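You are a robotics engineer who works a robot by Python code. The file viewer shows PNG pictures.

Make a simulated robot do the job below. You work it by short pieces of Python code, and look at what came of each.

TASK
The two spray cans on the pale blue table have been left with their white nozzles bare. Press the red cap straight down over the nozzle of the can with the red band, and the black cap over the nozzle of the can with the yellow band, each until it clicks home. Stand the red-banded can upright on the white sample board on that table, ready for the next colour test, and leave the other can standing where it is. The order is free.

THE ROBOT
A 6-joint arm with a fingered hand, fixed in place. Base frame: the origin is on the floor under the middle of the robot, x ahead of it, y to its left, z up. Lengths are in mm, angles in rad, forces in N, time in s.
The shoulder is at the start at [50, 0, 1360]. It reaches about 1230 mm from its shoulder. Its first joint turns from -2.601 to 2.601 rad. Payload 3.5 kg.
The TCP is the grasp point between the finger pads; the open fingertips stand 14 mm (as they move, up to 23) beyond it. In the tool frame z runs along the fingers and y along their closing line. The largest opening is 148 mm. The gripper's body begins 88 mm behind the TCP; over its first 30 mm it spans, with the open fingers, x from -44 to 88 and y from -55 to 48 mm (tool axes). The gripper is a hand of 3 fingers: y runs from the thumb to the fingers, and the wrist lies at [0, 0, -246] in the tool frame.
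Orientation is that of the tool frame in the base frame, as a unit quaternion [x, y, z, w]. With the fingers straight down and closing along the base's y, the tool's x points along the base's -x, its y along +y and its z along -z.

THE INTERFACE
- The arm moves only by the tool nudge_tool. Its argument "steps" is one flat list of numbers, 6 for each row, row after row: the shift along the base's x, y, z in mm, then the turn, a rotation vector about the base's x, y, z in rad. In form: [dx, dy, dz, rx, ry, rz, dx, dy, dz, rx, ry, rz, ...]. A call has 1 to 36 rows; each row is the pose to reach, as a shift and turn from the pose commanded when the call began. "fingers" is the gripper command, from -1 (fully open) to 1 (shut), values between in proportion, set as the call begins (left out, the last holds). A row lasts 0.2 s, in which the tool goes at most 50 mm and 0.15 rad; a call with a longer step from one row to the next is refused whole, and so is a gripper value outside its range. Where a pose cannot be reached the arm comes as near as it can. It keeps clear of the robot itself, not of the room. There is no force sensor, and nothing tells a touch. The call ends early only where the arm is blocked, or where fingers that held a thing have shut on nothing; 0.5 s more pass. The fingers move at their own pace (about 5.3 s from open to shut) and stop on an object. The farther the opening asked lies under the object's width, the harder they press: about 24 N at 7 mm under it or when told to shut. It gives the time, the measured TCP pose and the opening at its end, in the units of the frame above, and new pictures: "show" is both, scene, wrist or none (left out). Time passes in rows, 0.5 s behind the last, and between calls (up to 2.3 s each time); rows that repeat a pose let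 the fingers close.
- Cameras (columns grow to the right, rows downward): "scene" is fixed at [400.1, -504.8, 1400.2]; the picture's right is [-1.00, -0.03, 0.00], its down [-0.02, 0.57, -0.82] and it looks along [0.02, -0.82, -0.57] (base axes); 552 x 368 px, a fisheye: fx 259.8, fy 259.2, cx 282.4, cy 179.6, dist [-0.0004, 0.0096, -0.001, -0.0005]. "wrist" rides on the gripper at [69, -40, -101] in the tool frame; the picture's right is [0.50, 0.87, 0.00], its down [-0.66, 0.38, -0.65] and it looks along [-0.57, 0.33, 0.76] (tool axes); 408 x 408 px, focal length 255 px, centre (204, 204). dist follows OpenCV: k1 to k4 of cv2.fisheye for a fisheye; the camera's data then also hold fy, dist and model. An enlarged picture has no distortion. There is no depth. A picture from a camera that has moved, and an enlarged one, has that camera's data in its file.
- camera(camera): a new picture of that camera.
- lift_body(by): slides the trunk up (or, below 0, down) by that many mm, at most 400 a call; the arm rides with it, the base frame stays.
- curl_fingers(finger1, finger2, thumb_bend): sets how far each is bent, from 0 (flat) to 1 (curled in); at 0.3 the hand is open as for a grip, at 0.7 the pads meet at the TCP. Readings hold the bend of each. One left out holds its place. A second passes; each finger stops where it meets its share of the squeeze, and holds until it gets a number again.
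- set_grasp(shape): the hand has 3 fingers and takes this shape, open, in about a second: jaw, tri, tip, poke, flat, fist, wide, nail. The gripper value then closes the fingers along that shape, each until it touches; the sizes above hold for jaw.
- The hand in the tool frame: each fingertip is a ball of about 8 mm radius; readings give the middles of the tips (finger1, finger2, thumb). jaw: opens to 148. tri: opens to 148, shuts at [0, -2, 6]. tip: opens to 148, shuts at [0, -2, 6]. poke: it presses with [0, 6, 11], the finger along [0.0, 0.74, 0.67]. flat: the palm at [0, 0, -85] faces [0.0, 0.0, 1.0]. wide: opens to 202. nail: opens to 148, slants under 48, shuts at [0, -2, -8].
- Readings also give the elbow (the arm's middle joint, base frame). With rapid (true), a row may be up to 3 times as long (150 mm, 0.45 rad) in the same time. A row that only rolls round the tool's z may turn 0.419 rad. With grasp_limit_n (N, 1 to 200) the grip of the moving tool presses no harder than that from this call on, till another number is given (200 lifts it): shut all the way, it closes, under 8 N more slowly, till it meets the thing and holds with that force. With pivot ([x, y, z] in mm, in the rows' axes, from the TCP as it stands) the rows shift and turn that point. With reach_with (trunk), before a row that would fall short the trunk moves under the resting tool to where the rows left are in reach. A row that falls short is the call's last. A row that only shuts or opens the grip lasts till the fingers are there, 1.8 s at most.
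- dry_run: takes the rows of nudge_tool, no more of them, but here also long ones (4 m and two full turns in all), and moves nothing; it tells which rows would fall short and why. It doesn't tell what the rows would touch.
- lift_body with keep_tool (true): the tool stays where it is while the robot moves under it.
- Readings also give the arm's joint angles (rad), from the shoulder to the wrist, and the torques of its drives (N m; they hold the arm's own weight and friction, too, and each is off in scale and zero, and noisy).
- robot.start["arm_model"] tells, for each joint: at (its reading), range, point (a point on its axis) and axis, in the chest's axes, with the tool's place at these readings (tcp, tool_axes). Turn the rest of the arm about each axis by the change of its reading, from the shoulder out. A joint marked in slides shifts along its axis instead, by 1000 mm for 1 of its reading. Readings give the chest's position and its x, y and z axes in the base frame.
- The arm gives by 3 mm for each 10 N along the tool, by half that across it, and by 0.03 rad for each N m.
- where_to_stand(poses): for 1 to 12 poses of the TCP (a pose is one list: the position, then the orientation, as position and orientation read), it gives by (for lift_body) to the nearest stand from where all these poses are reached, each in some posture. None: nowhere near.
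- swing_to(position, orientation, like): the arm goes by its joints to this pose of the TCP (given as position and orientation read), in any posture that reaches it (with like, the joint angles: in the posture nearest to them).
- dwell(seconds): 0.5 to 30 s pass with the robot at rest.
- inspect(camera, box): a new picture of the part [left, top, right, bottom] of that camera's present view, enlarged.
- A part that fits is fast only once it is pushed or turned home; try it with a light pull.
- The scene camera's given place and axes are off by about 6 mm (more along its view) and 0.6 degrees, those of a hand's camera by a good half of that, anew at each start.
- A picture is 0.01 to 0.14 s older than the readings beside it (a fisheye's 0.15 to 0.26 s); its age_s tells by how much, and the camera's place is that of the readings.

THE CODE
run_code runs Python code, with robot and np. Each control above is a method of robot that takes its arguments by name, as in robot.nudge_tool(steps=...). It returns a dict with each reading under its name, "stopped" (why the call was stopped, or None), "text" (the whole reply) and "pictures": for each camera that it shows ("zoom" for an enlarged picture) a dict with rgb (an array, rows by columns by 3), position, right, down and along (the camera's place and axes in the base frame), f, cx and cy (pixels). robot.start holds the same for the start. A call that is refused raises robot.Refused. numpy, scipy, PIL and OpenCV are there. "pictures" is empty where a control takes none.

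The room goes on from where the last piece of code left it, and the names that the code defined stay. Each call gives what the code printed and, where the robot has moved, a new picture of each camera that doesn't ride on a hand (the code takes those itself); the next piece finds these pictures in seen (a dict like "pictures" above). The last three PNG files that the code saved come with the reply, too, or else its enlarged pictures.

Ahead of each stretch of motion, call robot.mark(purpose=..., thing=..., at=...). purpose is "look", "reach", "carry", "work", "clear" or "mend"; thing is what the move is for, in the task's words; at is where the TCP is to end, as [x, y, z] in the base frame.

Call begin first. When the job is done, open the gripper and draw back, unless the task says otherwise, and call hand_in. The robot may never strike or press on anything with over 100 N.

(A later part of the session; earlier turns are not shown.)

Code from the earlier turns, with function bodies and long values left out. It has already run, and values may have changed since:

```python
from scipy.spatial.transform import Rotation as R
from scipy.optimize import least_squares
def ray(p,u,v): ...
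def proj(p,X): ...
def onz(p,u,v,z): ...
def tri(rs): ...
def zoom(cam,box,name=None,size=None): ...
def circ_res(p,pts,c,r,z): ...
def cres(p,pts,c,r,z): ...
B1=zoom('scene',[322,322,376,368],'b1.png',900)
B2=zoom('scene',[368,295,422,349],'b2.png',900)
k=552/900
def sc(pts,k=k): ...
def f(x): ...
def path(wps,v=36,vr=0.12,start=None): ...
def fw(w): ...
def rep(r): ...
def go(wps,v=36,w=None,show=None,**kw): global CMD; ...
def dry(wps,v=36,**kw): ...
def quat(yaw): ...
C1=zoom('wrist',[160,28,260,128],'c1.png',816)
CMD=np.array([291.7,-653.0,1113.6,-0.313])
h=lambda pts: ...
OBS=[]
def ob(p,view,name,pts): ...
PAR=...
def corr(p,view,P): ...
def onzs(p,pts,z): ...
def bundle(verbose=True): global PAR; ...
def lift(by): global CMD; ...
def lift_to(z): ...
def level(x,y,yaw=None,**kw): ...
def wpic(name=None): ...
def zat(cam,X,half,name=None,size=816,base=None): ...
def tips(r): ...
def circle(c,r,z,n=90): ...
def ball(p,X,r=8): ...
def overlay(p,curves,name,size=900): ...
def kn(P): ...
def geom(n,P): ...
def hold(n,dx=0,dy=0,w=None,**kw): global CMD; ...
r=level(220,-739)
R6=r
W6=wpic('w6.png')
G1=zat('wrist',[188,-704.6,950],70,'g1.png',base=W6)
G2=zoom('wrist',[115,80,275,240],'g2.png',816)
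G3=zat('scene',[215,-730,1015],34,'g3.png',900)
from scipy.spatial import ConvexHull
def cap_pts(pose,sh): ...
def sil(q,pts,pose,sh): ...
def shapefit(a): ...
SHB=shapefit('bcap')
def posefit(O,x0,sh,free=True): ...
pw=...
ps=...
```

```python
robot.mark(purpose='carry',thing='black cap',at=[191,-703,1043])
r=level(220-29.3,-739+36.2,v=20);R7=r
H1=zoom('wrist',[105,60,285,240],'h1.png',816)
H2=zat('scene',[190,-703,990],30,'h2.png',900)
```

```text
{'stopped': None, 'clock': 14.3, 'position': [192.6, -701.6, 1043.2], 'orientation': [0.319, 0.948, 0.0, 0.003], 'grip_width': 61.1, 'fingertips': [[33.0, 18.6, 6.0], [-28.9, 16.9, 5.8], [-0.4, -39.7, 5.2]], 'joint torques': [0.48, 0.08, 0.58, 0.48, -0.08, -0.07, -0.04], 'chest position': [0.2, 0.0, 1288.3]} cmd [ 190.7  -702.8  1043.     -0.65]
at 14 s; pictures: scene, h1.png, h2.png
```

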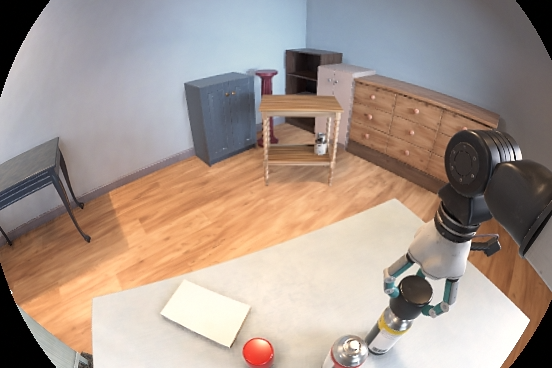

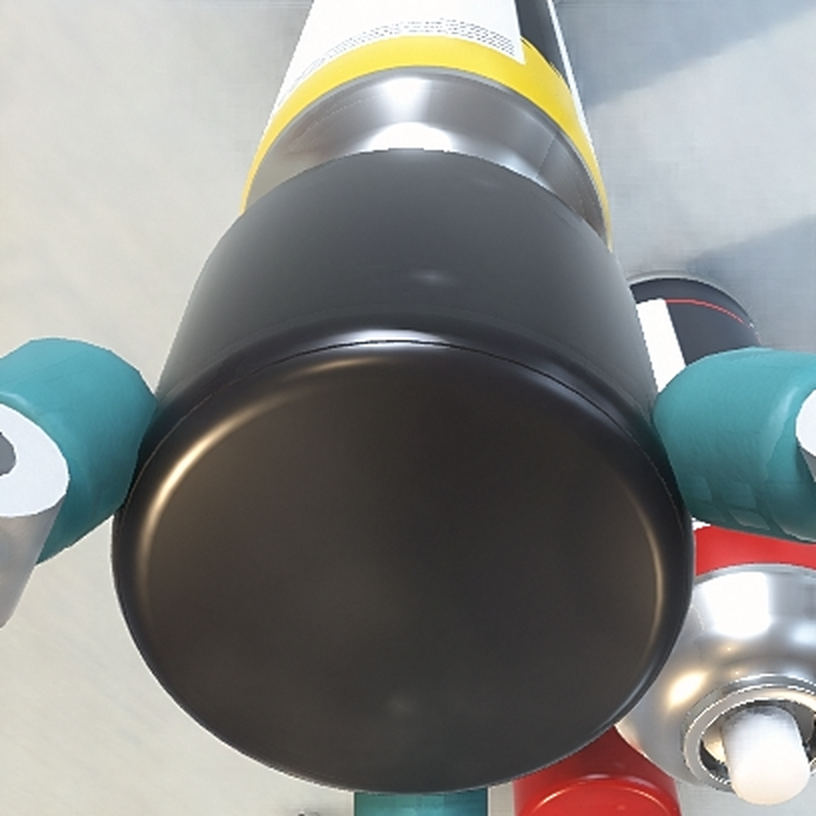

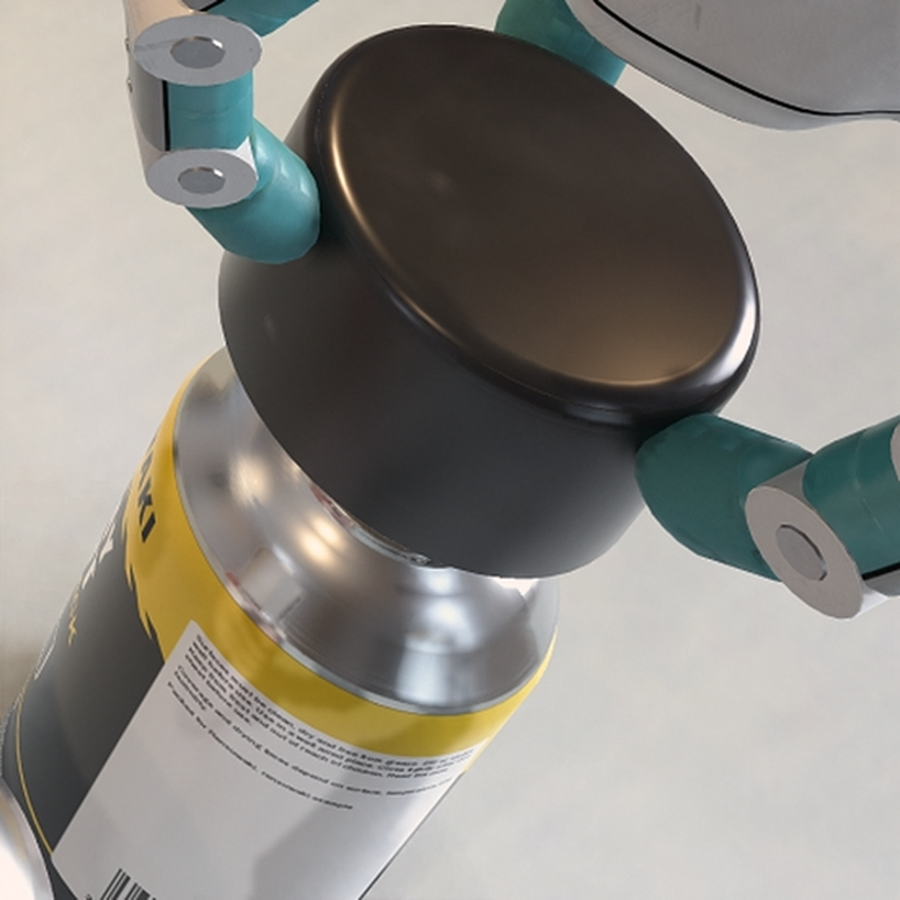

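```python
def canfit(q,pts,n):
    c,r_,z=geom(n,PAR)
    o=least_squares(lambda x:np.linalg.norm(onzs(q,pts,z)[:,:2]-x,axis=1)-r_,c);print(n,o.x.round(2),o.fun.round(2));return o.x
ysh=h([(247,208),(275,143),(335,88),(415,67),(500,85),(560,128),(600,195)])
ob(H1,'w7','yel_sh',ysh)
ob(H1,'w7','red_sh',h([(700,576),(760,563),(810,568)]))
bundle(False)
qw=corr(H1,'w7',PAR);qs=corr(H2,'s',PAR)
pw=h([(405,149),(320,166),(250,208),(205,268),(175,345),(490,163),(560,202),(612,258),(640,330),(111,555),(130,640),(195,722),(295,777),(405,793),(515,777),(605,730),(670,650),(695,560)])
ps=sc([(440,24),(365,42),(315,90),(219,300),(235,375),(300,470),(400,547),(520,577),(590,564),(625,530),(630,97),(705,175),(760,310),(747,375)])
P7=posefit([(qw,pw,0),(qs,ps,1)],[190,-703,993],SHB)
canfit(qw,ysh,'yel_sh');canfit(qs,sc([(183,395),(174,460),(205,555),(280,642),(370,700),(450,715),(520,692),(550,650)]),'yel_sh')
```

```text
zt 805.5(0.8), rcx 460.3(0.7), rcy -672.6(0.6), bcx 290.3(0.5), bcy -813.2(0.4), rcr 31.9(0.2), bcr 32.1(0.1), rch 48.5(0.8), bch 48.6(0.6), redx 294.3(0.5), redy -643.6(0.4), yelx 190.2(0.5), yely -702.7(0.4), redr 31.5(0.1), yelr 31.0(0.1), redh 144.6(0.8), yelh 143.1(0.8), redrr 16.5(0.1), yelrr 16.6(0.1), redd 21.2(0.7), yeld 21.7(0.6), bdh 11.8(0.5), bd0x 682.0(1.2), bd0y -861.7(1.0), bd1x 491.5(0.8), bd1y -801.2(0.7), bd2x 527.5(0.9), bd2y -688.2(0.7), bd3x 717.4(1.3), bd3y -746.9(1.0), St0 -5.7(1.2), Sr0 1.8(1.5), Wt0 2.4(0.4), Wr0 -1.7(1.2), St1 2.6(1.1), Sr1 -4.5(2.0), Wt1 -2.3(0.5), Wr1 1.0(1.6), St2 -2.2(1.1), Sr2 -4.2(1.6), Wt2 -1.7(0.7), Wr2 -4.9(1.6), dbot 1.1(0.2)
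pose [ 189.652 -703.584  994.664   -0.004   -0.009    2.449   -1.778    0.129] sd [0.14  0.136 0.192 0.004 0.006 0.312 0.253 0.478] rms 0.24222408022927047
yel_sh [ 190.56 -702.69] [ 0.2   0.03  0.09 -0.09 -0.22 -0.01  0.38]
yel_sh [ 190.16 -702.42] [ 0.55  0.36  0.18 -0.51 -0.03  0.1   0.4   0.48]
at 14 s; pictures: none, as the robot has not moved
```

```python
H1b=zoom('wrist',[105,60,285,240]);H2b=zat('scene',[190,-703,990],30)
print(H1b['position'],H1['position'],H1b['along'],H1['along'])
def hull_curve(q,pose,sh):
    X=cap_pts(np.array(pose),sh);return X[ConvexHull(proj(q,X)).vertices]
q=corr(H1b,'w7',PAR);overlay(q,[hull_curve(q,P7,SHB),circle(*geom('yel_sh',PAR))],'o1.png',816)
q=corr(H2b,'s',PAR);overlay(q,[hull_curve(q,P7,SHB),circle(*geom('yel_sh',PAR))]+[ball(q,X) for X in tips(R7)],'o2.png')
```

```text
[ 113.7 -691.5 1143.6] [ 113.7 -691.5 1143.6] [ 0.6518 -0.0813 -0.754 ] [ 0.6518 -0.0813 -0.754 ]
at 14 s; pictures: o1.png, o2.png
```

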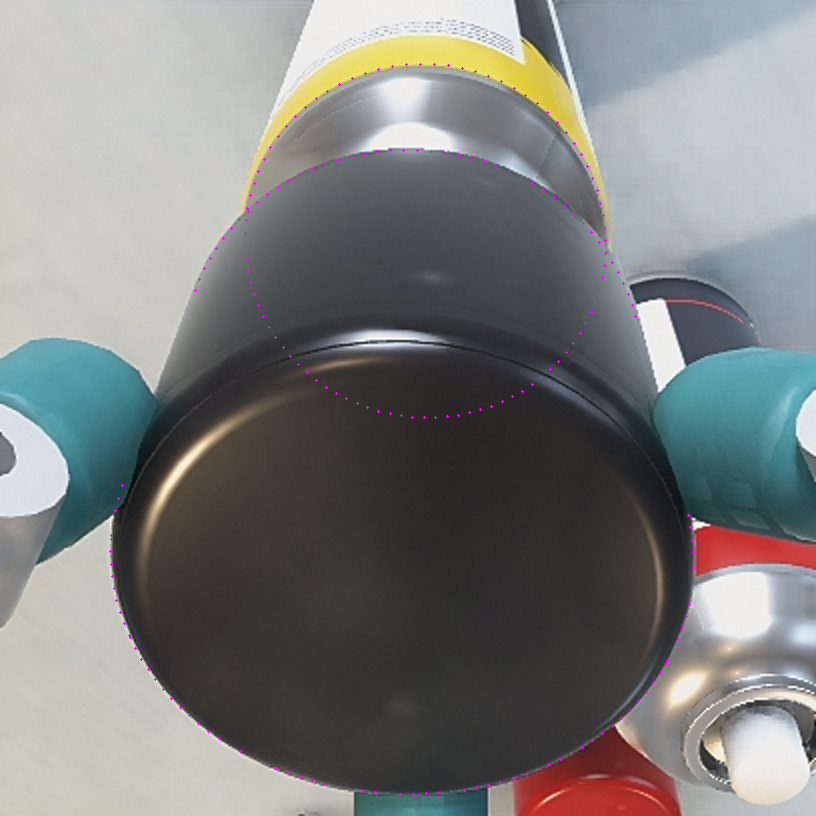

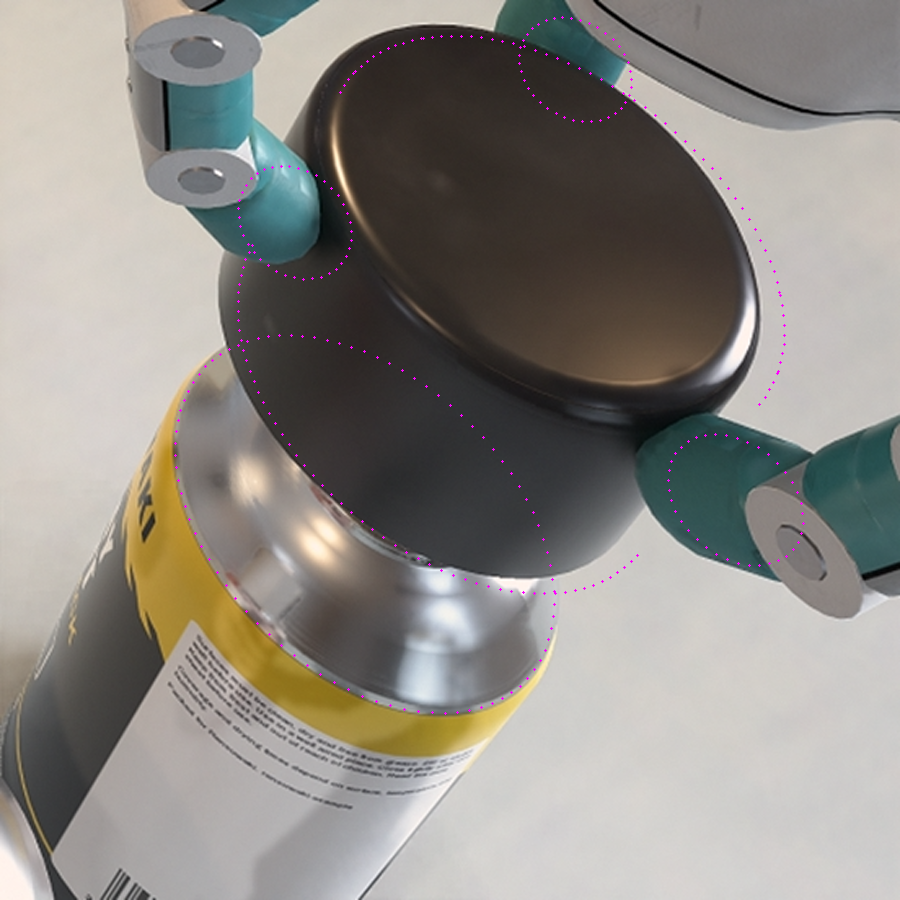

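```python
robot.mark(purpose='carry',thing='black cap',at=[191,-703,1013])
r=lift(-30);R8=r
I1=zoom('wrist',[105,60,285,240],'i1.png',816)
I2=zat('scene',[190,-703,975],30,'i2.png',900)
```

```text
{'stopped': None, 'clock': 15.3, 'position': [191.7, -702.1, 1014.2], 'orientation': [0.319, 0.948, 0.0, 0.003], 'grip_width': 61.1, 'fingertips': [[33.2, 18.2, 6.4], [-28.9, 16.9, 5.8], [-0.4, -39.7, 5.2]], 'joint torques': [0.1, 0.08, 0.2, 0.08, -0.02, 0.02, 0.01], 'chest position': [1.9, 0.9, 1258.6]} cmd [ 190.7  -702.8  1013.     -0.65]
at 15 s; pictures: scene, i1.png, i2.png
```

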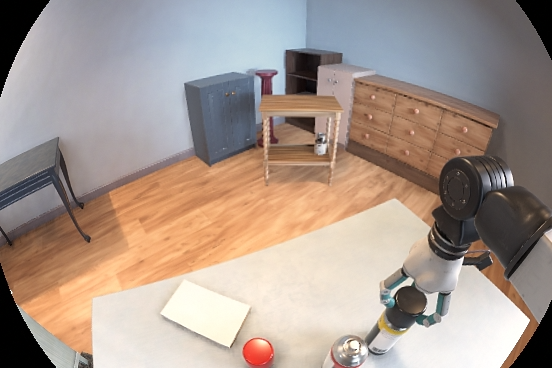

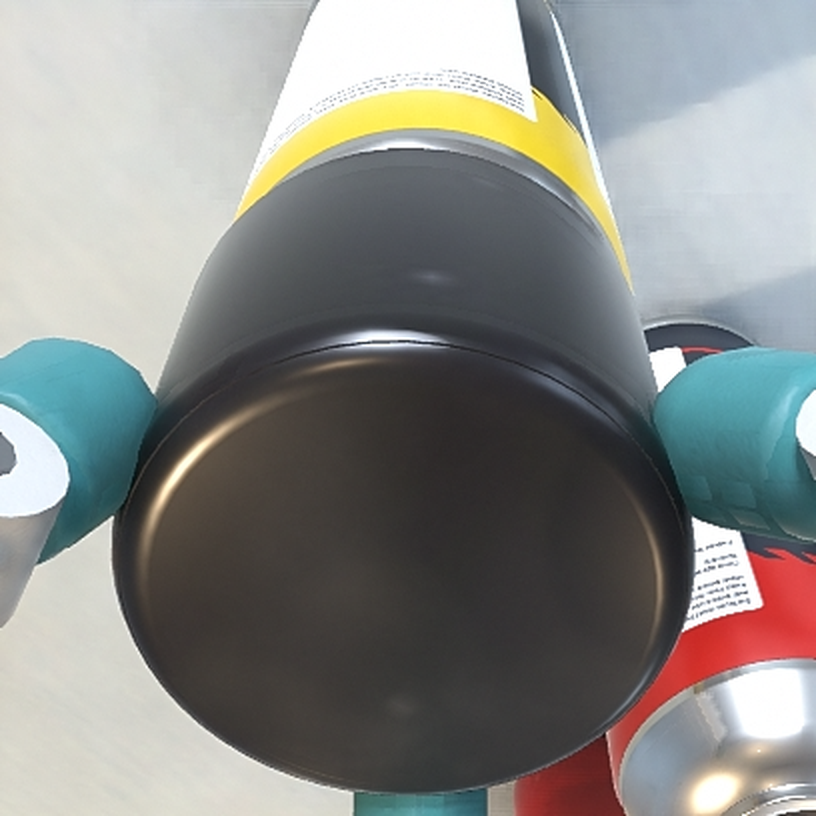

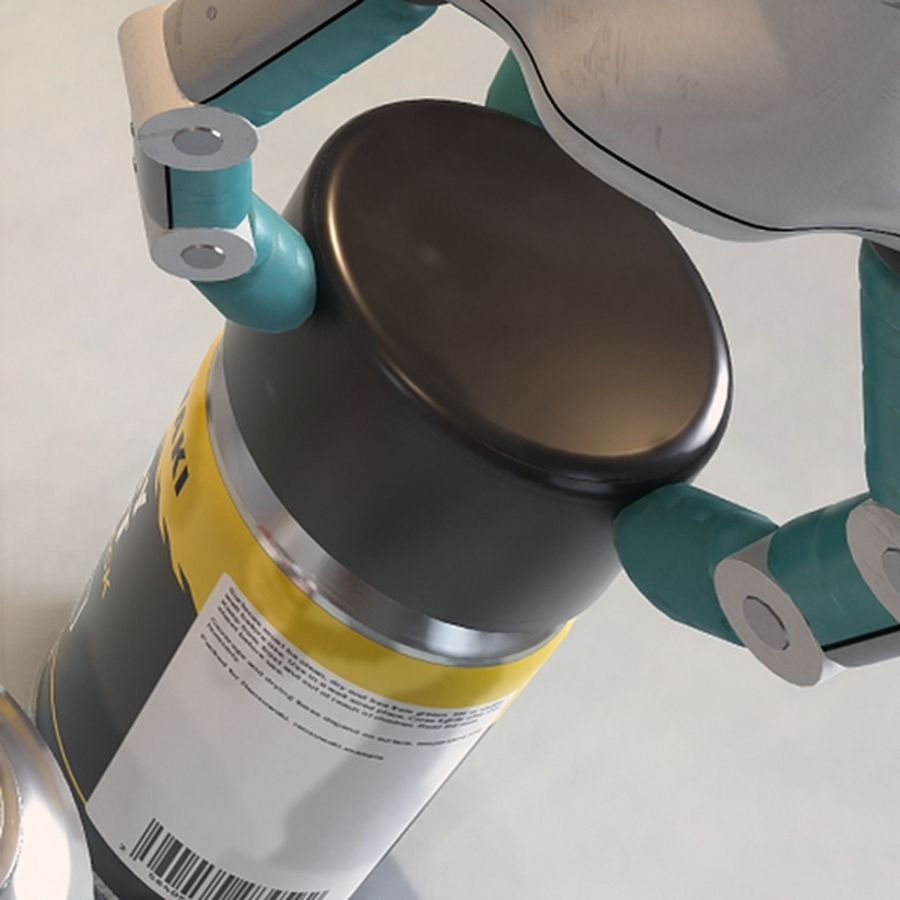

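```python
ysh=h([(285,176),(345,141),(415,128),(490,141),(550,174),(600,226)])
ob(I1,'w8','yel_sh',ysh)
ob(I1,'w8','red_sh',h([(620,775),(645,720),(700,680),(760,661),(810,659)]))
bundle(False)
qw=corr(I1,'w8',PAR);qs=corr(I2,'s',PAR)
ps=sc([(430,99),(360,115),(315,157),(222,360),(240,440),(305,535),(400,605),(500,632),(570,620),(605,588),(670,228),(715,305),(733,380),(720,440)])
P8=posefit([(qw,pw,0),(qs,ps,1)],[190,-703,965],SHB)
canfit(qw,ysh,'yel_sh');canfit(qs,sc([(208,400),(225,485),(290,585),(385,648),(470,667),(535,648)]),'yel_sh')
```

```text
zt 805.8(0.8), rcx 459.9(0.7), rcy -672.7(0.6), bcx 290.2(0.5), bcy -813.2(0.4), rcr 31.9(0.2), bcr 32.1(0.1), rch 48.5(0.8), bch 48.4(0.6), redx 294.1(0.5), redy -643.7(0.4), yelx 190.4(0.5), yely -702.6(0.4), redr 31.5(0.1), yelr 30.8(0.1), redh 144.5(0.8), yelh 143.7(0.8), redrr 16.5(0.1), yelrr 16.6(0.1), redd 21.2(0.7), yeld 21.5(0.6), bdh 11.8(0.5), bd0x 681.5(1.2), bd0y -861.4(1.0), bd1x 491.1(0.8), bd1y -801.1(0.6), bd2x 527.1(0.9), bd2y -688.2(0.7), bd3x 716.9(1.3), bd3y -746.8(1.0), St0 -5.0(1.2), Sr0 1.4(1.5), Wt0 2.4(0.4), Wr0 -1.9(1.2), St1 2.5(1.1), Sr1 -5.2(2.0), Wt1 -2.5(0.5), Wr1 1.5(1.6), St2 -1.6(1.0), Sr2 -4.0(1.6), Wt2 -1.9(0.7), Wr2 -5.1(1.6), dbot 1.1(0.2)
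pose [ 190.236 -703.532  965.112   -0.002   -0.01     0.047    0.821   -0.289] sd [0.139 0.133 0.193 0.004 0.006 0.31  0.247 0.506] rms 0.16730313533783694
yel_sh [ 190.95 -702.56] [ 0.05  0.06  0.03 -0.12 -0.17  0.22]
yel_sh [ 191.04 -701.87] [-0.28 -0.19  0.47 -0.05 -0.13 -0.21]
at 15 s; pictures: none, as the robot has not moved
```

```python
robot.mark(purpose='work',thing='black cap',at=[192,-701.5,995])
hold(1,0.7,0.9)
r=lift(-18);R9=r
J1=zoom('wrist',[105,60,285,240],'j1.png',816)
J2=zat('scene',[190,-703,975],30,'j2.png',900)
```

```text
{'stopped': None, 'clock': 15.6, 'position': [192.6, -701.5, 1014.8], 'orientation': [0.319, 0.948, 0.0, 0.003], 'grip_width': 61.1, 'fingertips': [[32.5, 18.1, 5.3], [-28.9, 16.9, 5.8], [-0.4, -39.7, 5.2]], 'joint torques': [-0.41, 0.09, 0.48, 0.06, -0.02, 0.03, 0.01], 'chest position': [1.9, 0.9, 1258.7]} cmd [ 191.4  -701.9  1013.     -0.65]
{'stopped': None, 'clock': 16.4, 'position': [193.2, -699.3, 997.0], 'orientation': [0.318, 0.948, -0.003, 0.001], 'grip_width': 63.3, 'fingertips': [[32.0, 18.0, 3.9], [-29.9, 16.0, 3.9], [0.4, -40.3, 3.5]], 'joint torques': [1.53, 0.09, -2.61, -2.99, -0.45, -0.52, 0.12], 'chest position': [-0.3, 1.6, 1241.6]} cmd [ 191.4  -701.9   995.     -0.65]
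at 16 s; pictures: scene, j1.png, j2.png
```

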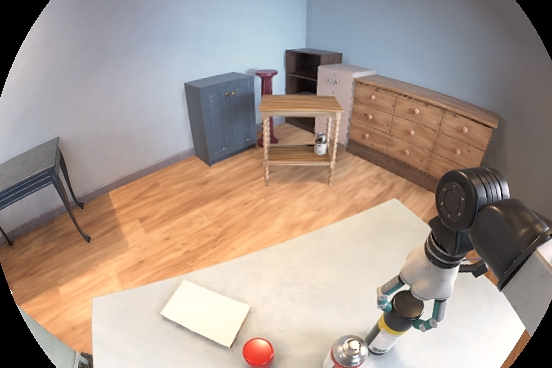

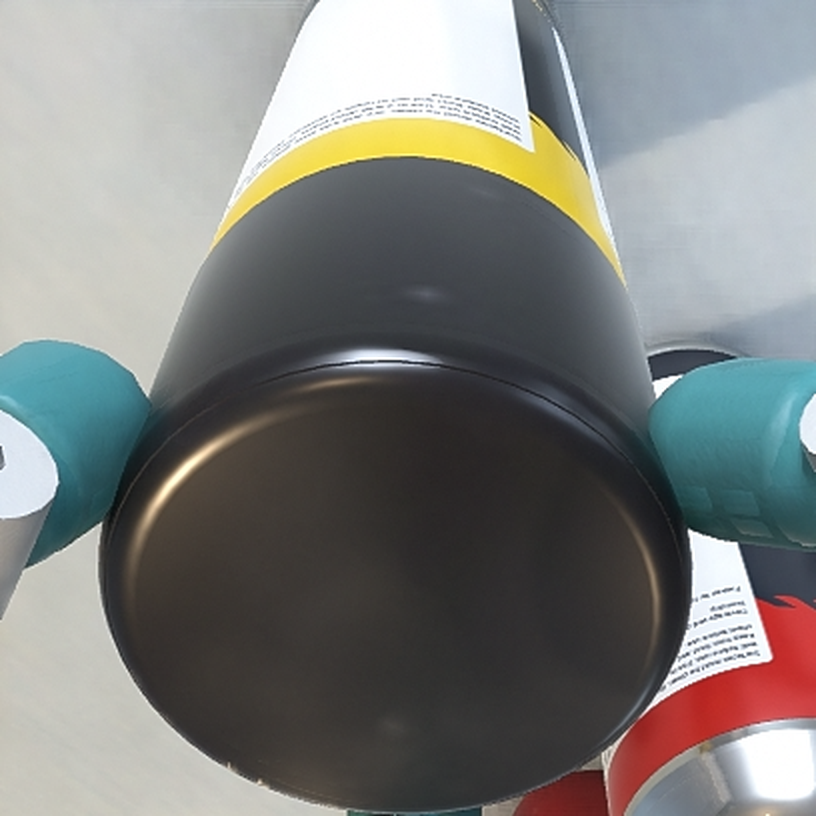

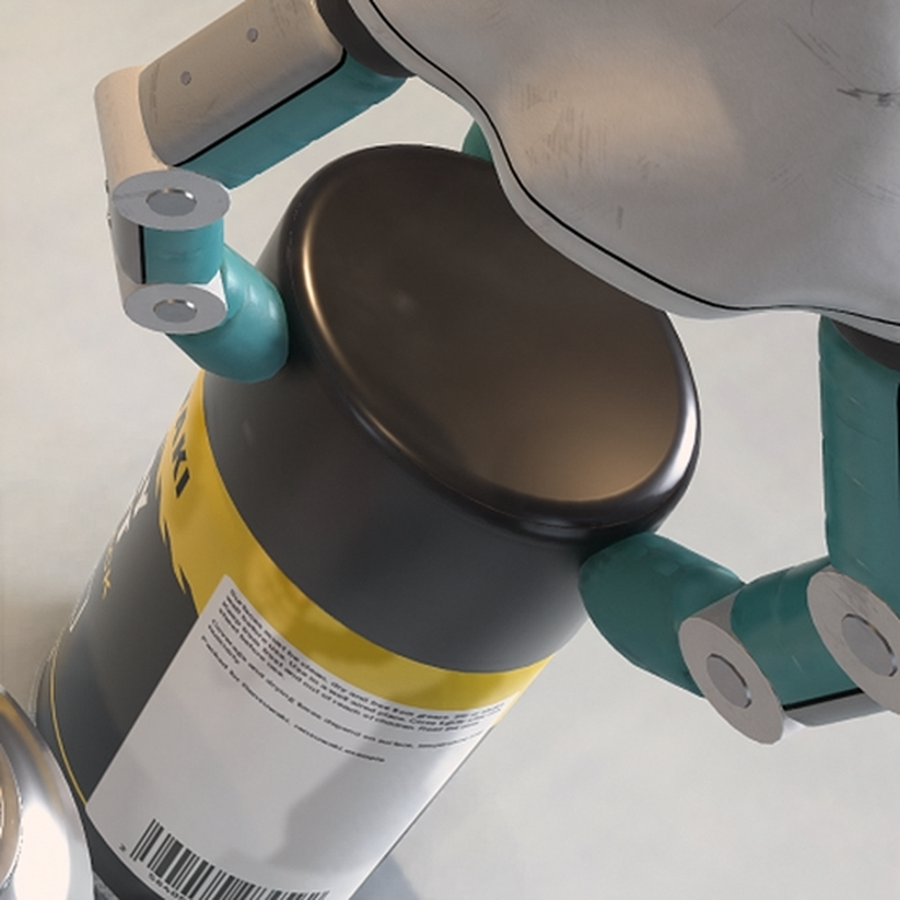

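```python
ps9=sc([(400,144),(330,163),(285,215),(204,410),(225,490),(290,578),(385,647),(480,671),(545,660),(680,335),(700,420),(688,480)])
pw9=h([(405,156),(320,173),(250,213),(205,268),(170,355),(490,172),(560,212),(610,268),(99,565),(120,655),(190,742),(290,797),(395,812),(510,795),(600,745),(668,660),(691,570)])
P9=posefit([(corr(J1,'w9',PAR),pw9,0),(corr(J2,'s',PAR),ps9,1)],[190,-703,950],SHB)
robot.mark(purpose='work',thing='black cap',at=[192,-701.5,990])
r=lift(-5);R10=r
K1=zoom('wrist',[105,70,285,250],'k1.png',816)
K2=zat('scene',[190,-703,975],30,'k2.png',900)
```

```text
pose [ 191.956 -701.931  950.597    0.004   -0.006   -1.638   -0.088    0.6  ] sd [0.144 0.152 0.191 0.004 0.007 0.309 0.261 0.539] rms 0.262026804464682
{'stopped': 'the arm was blocked; the commanded pose is now the measured one', 'clock': 17.5, 'position': [193.5, -701.0, 993.8], 'orientation': [0.315, 0.949, -0.005, 0.001], 'grip_width': 64.2, 'fingertips': [[31.3, 18.6, 4.1], [-29.6, 16.3, 2.7], [0.4, -40.3, 3.5]], 'joint torques': [1.43, 0.08, -0.23, -0.42, -0.27, -0.26, 0.15], 'chest position': [-0.2, 2.5, 1237.6]} cmd [ 191.4  -701.9   990.     -0.65]
at 17 s; pictures: scene, k1.png, k2.png
```

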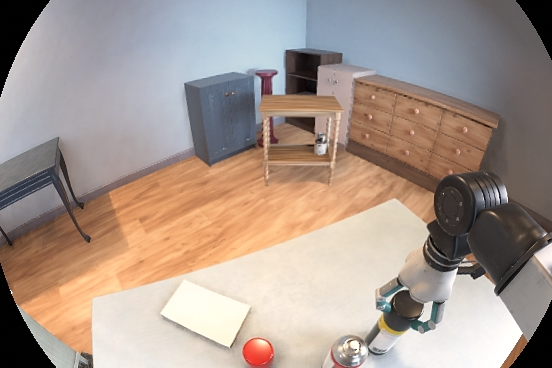

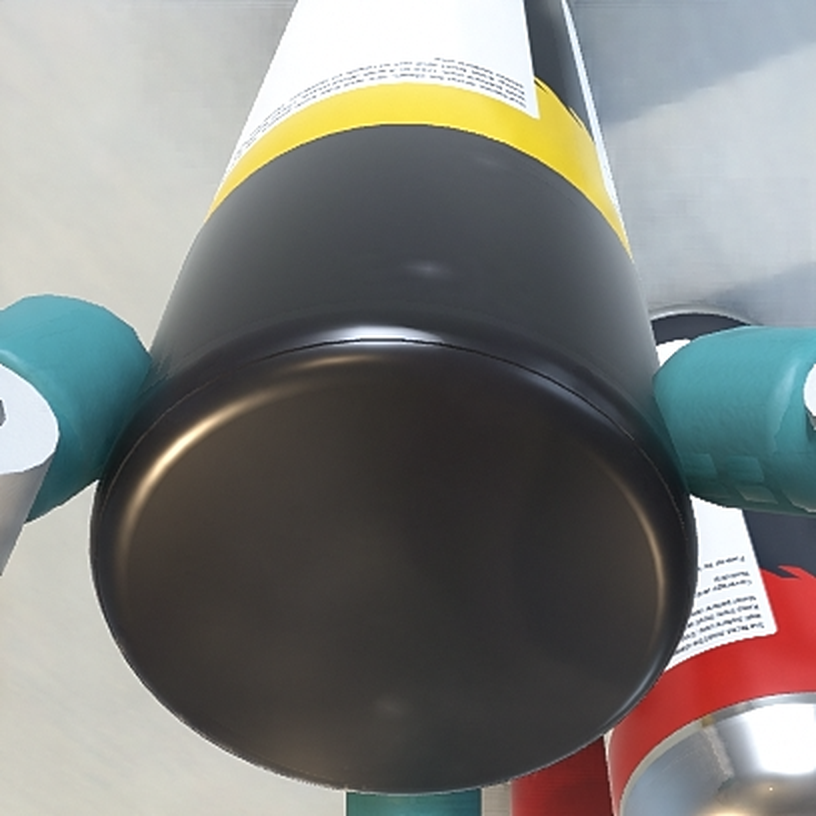

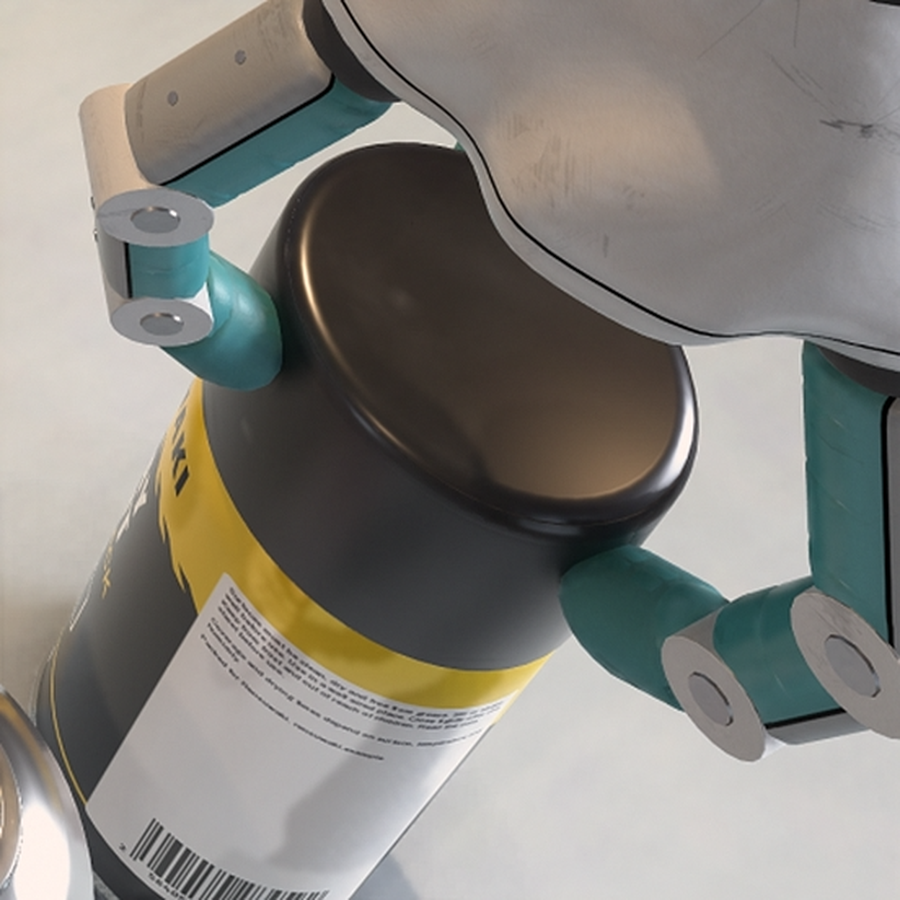

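```python
def sync(r):
    global CMD
    yaw=(R.from_quat(r['orientation'])*R.from_quat([0,1,0,0]).inv()).as_rotvec()
    CMD=np.array(list(r['position'])+[yaw[2]]);print('sync',CMD,yaw)
print(R10['text'])
sync(R10)
robot.mark(purpose='work',thing='black cap',at=[193,-701,1002])
r=lift(8);R11=r
L1=zoom('wrist',[105,70,285,250],'l1.png',816)
L2=zat('scene',[190,-703,975],30,'l2.png',900)
```

```text
clock: 17.5
position: [193.5, -701.0, 993.8]
orientation: [0.315, 0.949, -0.005, 0.001]
grip_width: 64.2
shape: jaw
bend: [0.55, 0.57, 0.51]
fingertips: [[31.3, 18.6, 4.1], [-29.6, 16.3, 2.7], [0.4, -40.3, 3.5]]
joint angles: [1.368, 0.0, 0.138, 0.138, -0.002, -1.562, -2.299]
joint torques: [1.43, 0.08, -0.23, -0.42, -0.27, -0.26, 0.15]
elbow: [173.5, -602.7, 1236.5]
trunk travel left (down, up): [-752.0, 218.0]
chest position: [-0.2, 2.5, 1237.6]
chest axes: [[1.0, -0.0002, 0.0007], [0.0002, 1.0, -0.003], [-0.0007, 0.003, 1.0]]
stopped: the arm was blocked; the commanded pose is now the measured one
sync [ 193.5        -701.          993.8          -0.64096543] [-0.01017405 -0.00203481 -0.64096543]
{'stopped': None, 'clock': 18.2, 'position': [193.8, -702.9, 999.1], 'orientation': [0.316, 0.949, -0.002, 0.002], 'grip_width': 62.7, 'fingertips': [[32.6, 18.8, 4.3], [-28.8, 17.1, 4.5], [0.4, -39.9, 5.3]], 'joint torques': [0.5, 0.09, -0.08, -0.27, 0.0, 0.13, 0.06], 'chest position': [0.6, 0.3, 1245.2]} cmd [ 193.5  -701.   1001.8    -0.64]
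at 18 s; pictures: scene, l1.png, l2.png
```

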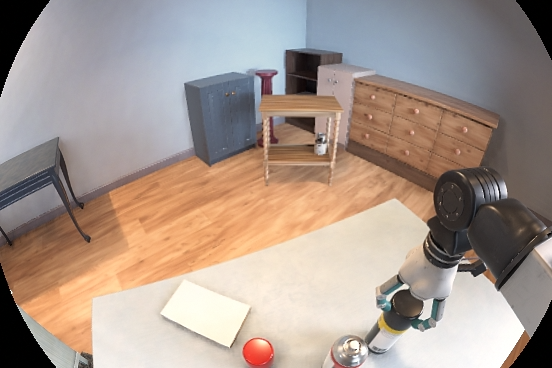

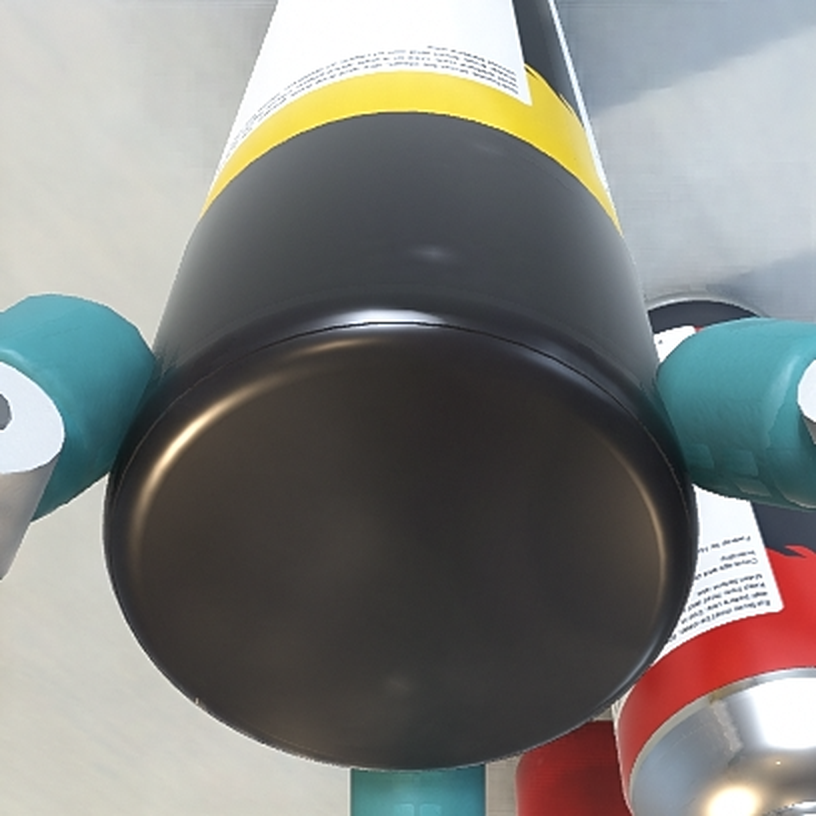

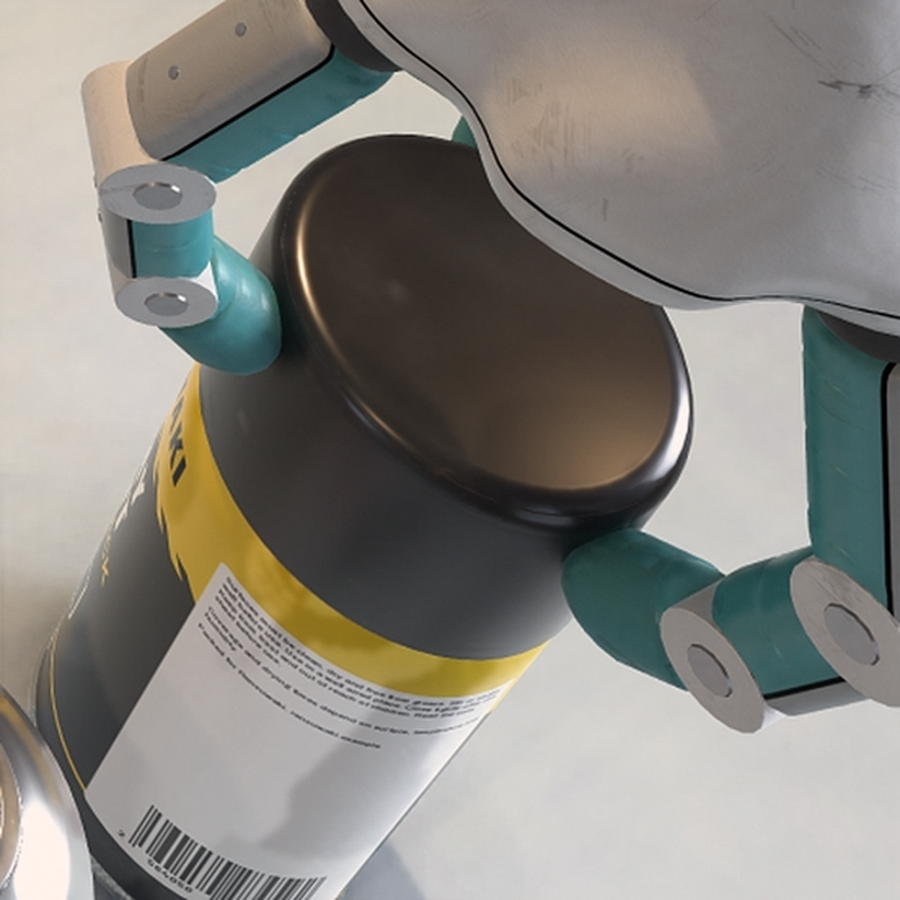

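```python
robot.mark(purpose='work',thing='black cap',at=[193,-702,1004])
r=lift(4);R12=r
M1=zoom('wrist',[105,70,285,250],'m1.png',816)
M2=zat('scene',[190,-703,975],30,'m2.png',900)
```

```text
{'stopped': None, 'clock': 19.0, 'position': [193.7, -702.1, 1004.2], 'orientation': [0.316, 0.949, -0.003, 0.001], 'grip_width': 62.8, 'fingertips': [[32.6, 18.8, 4.3], [-28.8, 17.1, 4.5], [0.4, -39.9, 5.3]], 'joint torques': [-0.23, 0.08, -0.14, -0.23, -0.04, 0.03, 0.0], 'chest position': [-1.0, 0.6, 1248.5]} cmd [ 193.5  -701.   1005.8    -0.64]
at 19 s; pictures: scene, m1.png, m2.png
```

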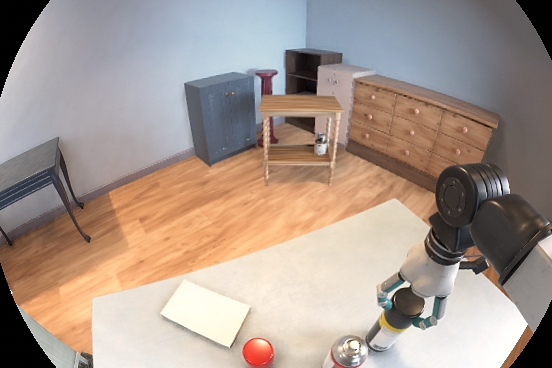

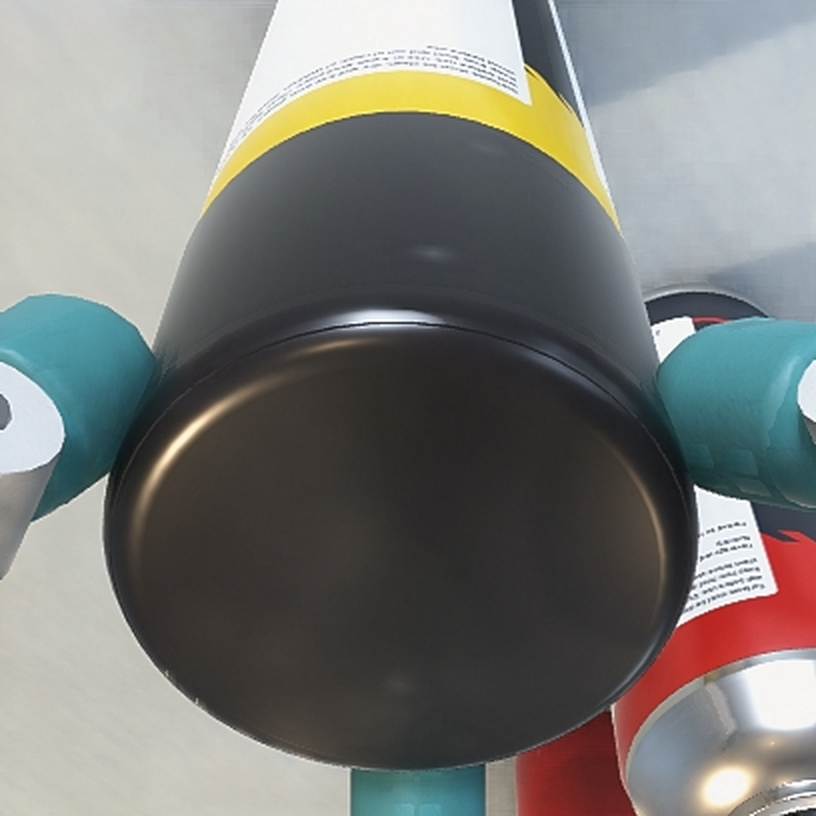

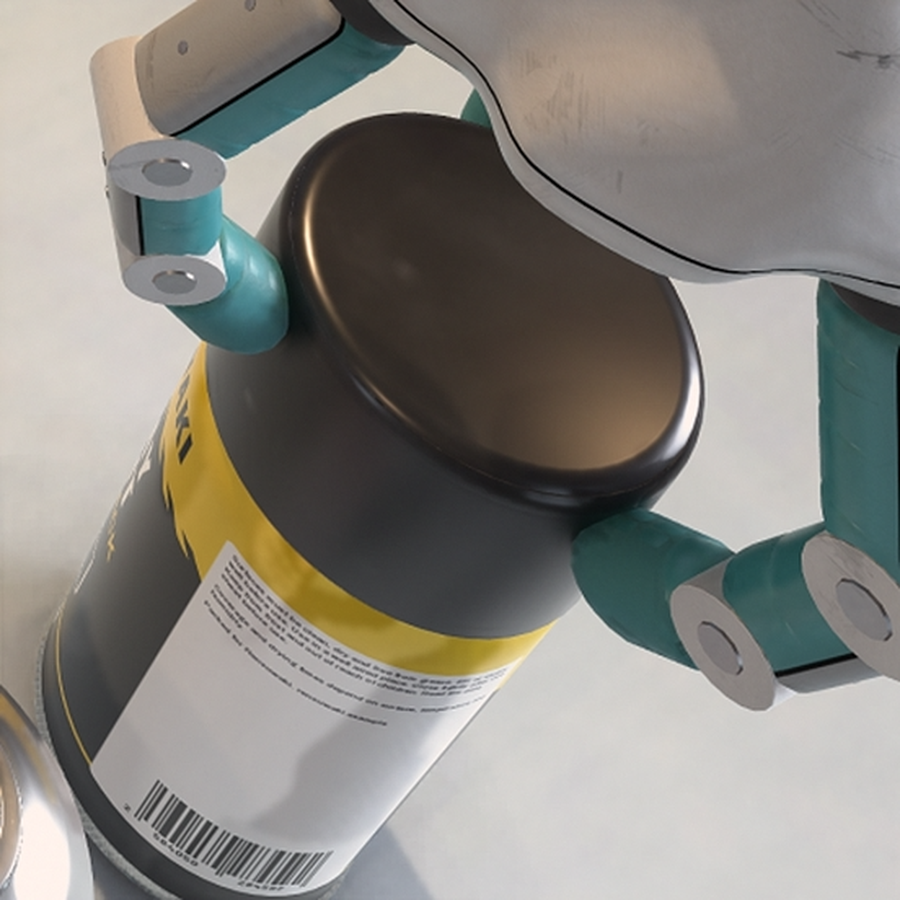

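```python
robot.mark(purpose='work',thing='black cap',at=[193,-702,997])
r=lift(-7)
robot.mark(purpose='clear',thing='black cap',at=[193,-702,1037])
r=hold(1,w=96)
N1=wpic('n1.png')
N2=zat('scene',[190,-703,975],30,'n2.png',900)
```

```text
{'stopped': None, 'clock': 19.7, 'position': [193.4, -703.2, 997.1], 'orientation': [0.316, 0.949, -0.004, 0.002], 'grip_width': 63.1, 'fingertips': [[30.9, 19.8, 5.2], [-29.8, 15.9, 4.4], [0.4, -39.9, 5.3]], 'joint torques': [-0.27, 0.07, -0.87, -1.31, 0.15, -0.23, -0.02], 'chest position': [-0.2, 0.2, 1243.2]} cmd [ 193.5  -701.    998.8    -0.64]
{'stopped': None, 'clock': 21.3, 'position': [194.0, -702.5, 996.5], 'orientation': [0.317, 0.949, -0.002, 0.001], 'grip_width': 95.0, 'fingertips': [[48.1, 27.5, 5.6], [-47.9, 27.9, 5.8], [-0.1, -55.4, 4.8]], 'joint torques': [0.3, 0.09, 0.13, 0.02, -0.02, 0.01, 0.0], 'chest position': [-1.2, -0.8, 1242.3]} cmd [ 193.5  -701.    998.8    -0.64]
at 21 s; pictures: scene, n1.png, n2.png
```

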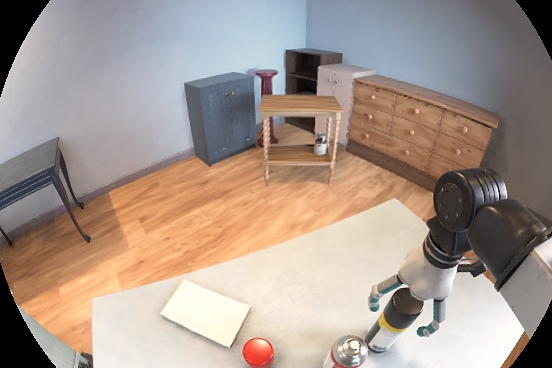

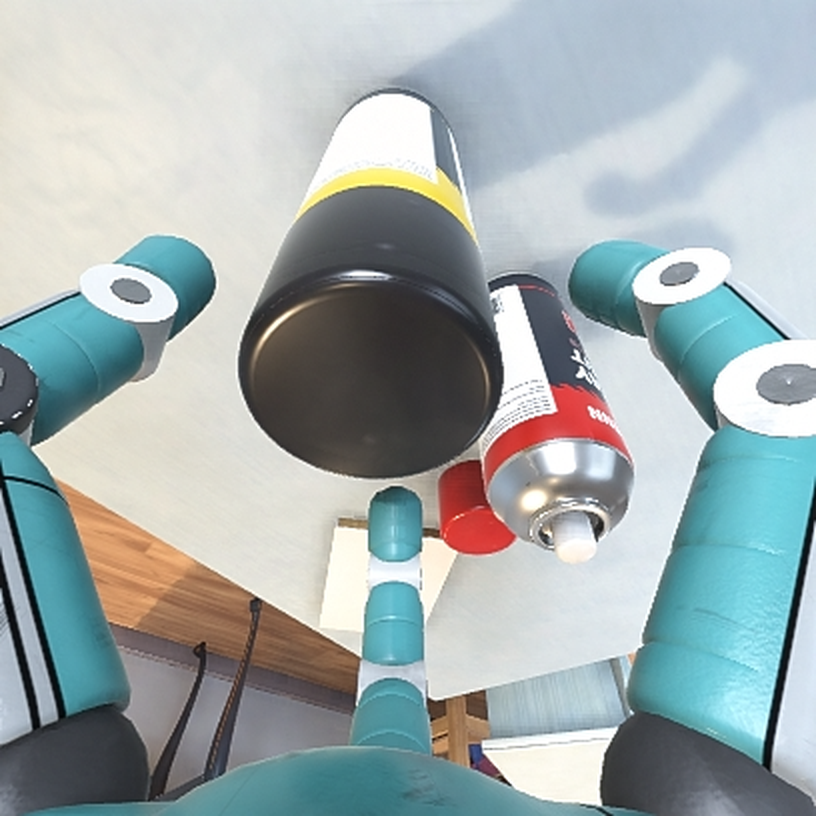

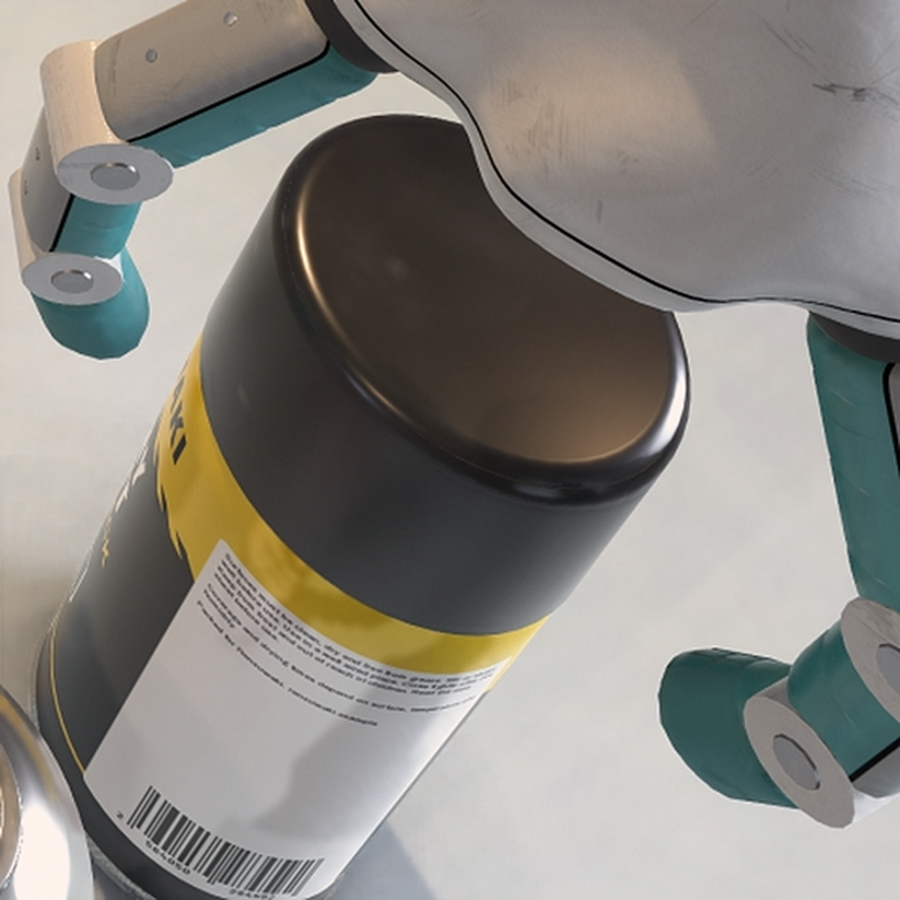

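```python
N3=zoom('wrist',[225,190,325,290],'n3.png',816)
r=lift(40);print(r['joint angles'])
print(R.from_quat(r['orientation']).as_matrix()[:,2])
print(tips(r).round(1))
print(robot.dry_run(steps=[0,0,0,0,0,0])['text'])
print(robot.dry_run(steps=[266,30,0,0,0,0])['text'])
for dz in(-5,-4,-3,3,4,5): print(dz,robot.dry_run(steps=[0,0,dz,0,0,0])['text'][:110])
N4=zat('scene',[190,-703,975],30,'n4.png',900)
```

```text
{'stopped': None, 'clock': 22.4, 'position': [194.0, -703.0, 1035.1], 'orientation': [0.317, 0.949, -0.002, 0.001], 'grip_width': 95.6, 'fingertips': [[48.1, 27.5, 5.6], [-47.9, 27.9, 5.8], [0.2, -56.4, 5.6]], 'joint torques': [0.39, 0.07, -0.08, -0.18, -0.02, 0.0, -0.02], 'chest position': [0.1, 0.6, 1281.9]} cmd [ 193.5  -701.   1038.8    -0.64]
[1.368, 0.0, 0.138, 0.138, 0.0, -1.562, -2.295]
[ 0.00062931 -0.00442515 -0.99999001]
[[ 172.1 -652.1 1029.3]
 [ 249.1 -709.5 1029.4]
 [ 159.9 -748.  1029.7]]
every row is in reach
fingertips at the last pose, as now bent (base frame): [[172.0, -651.0, 1030.0], [249.0, -709.0, 1031.0], [160.0, -747.0, 1031.0]]
every row is in reach
fingertips at the last pose, as now bent (base frame): [[438.0, -621.0, 1030.0], [515.0, -679.0, 1031.0], [426.0, -717.0, 1031.0]]
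-5 would fall short: row 1 (row 1: the arm can't take that pose from this posture; short by 5.0 mm and 0.0 rad; n
-4 would fall short: row 1 (row 1: the arm can't take that pose from this posture; short by 4.0 mm and 0.0 rad; n
-3 every row is in reach
fingertips at the last pose, as now bent (base frame): [[172.0, -651.0, 1027.0], [249.0,
3 would fall short: row 1 (row 1: the arm can't take that pose from this posture; short by 3.0 mm and 0.0 rad; n
4 would fall short: row 1 (row 1: the arm can't take that pose from this posture; short by 4.0 mm and 0.0 rad; n
5 would fall short: row 1 (row 1: the arm can't take that pose from this posture; short by 5.0 mm and 0.0 rad; n
at 22 s; pictures: scene, n3.png, n4.png
```

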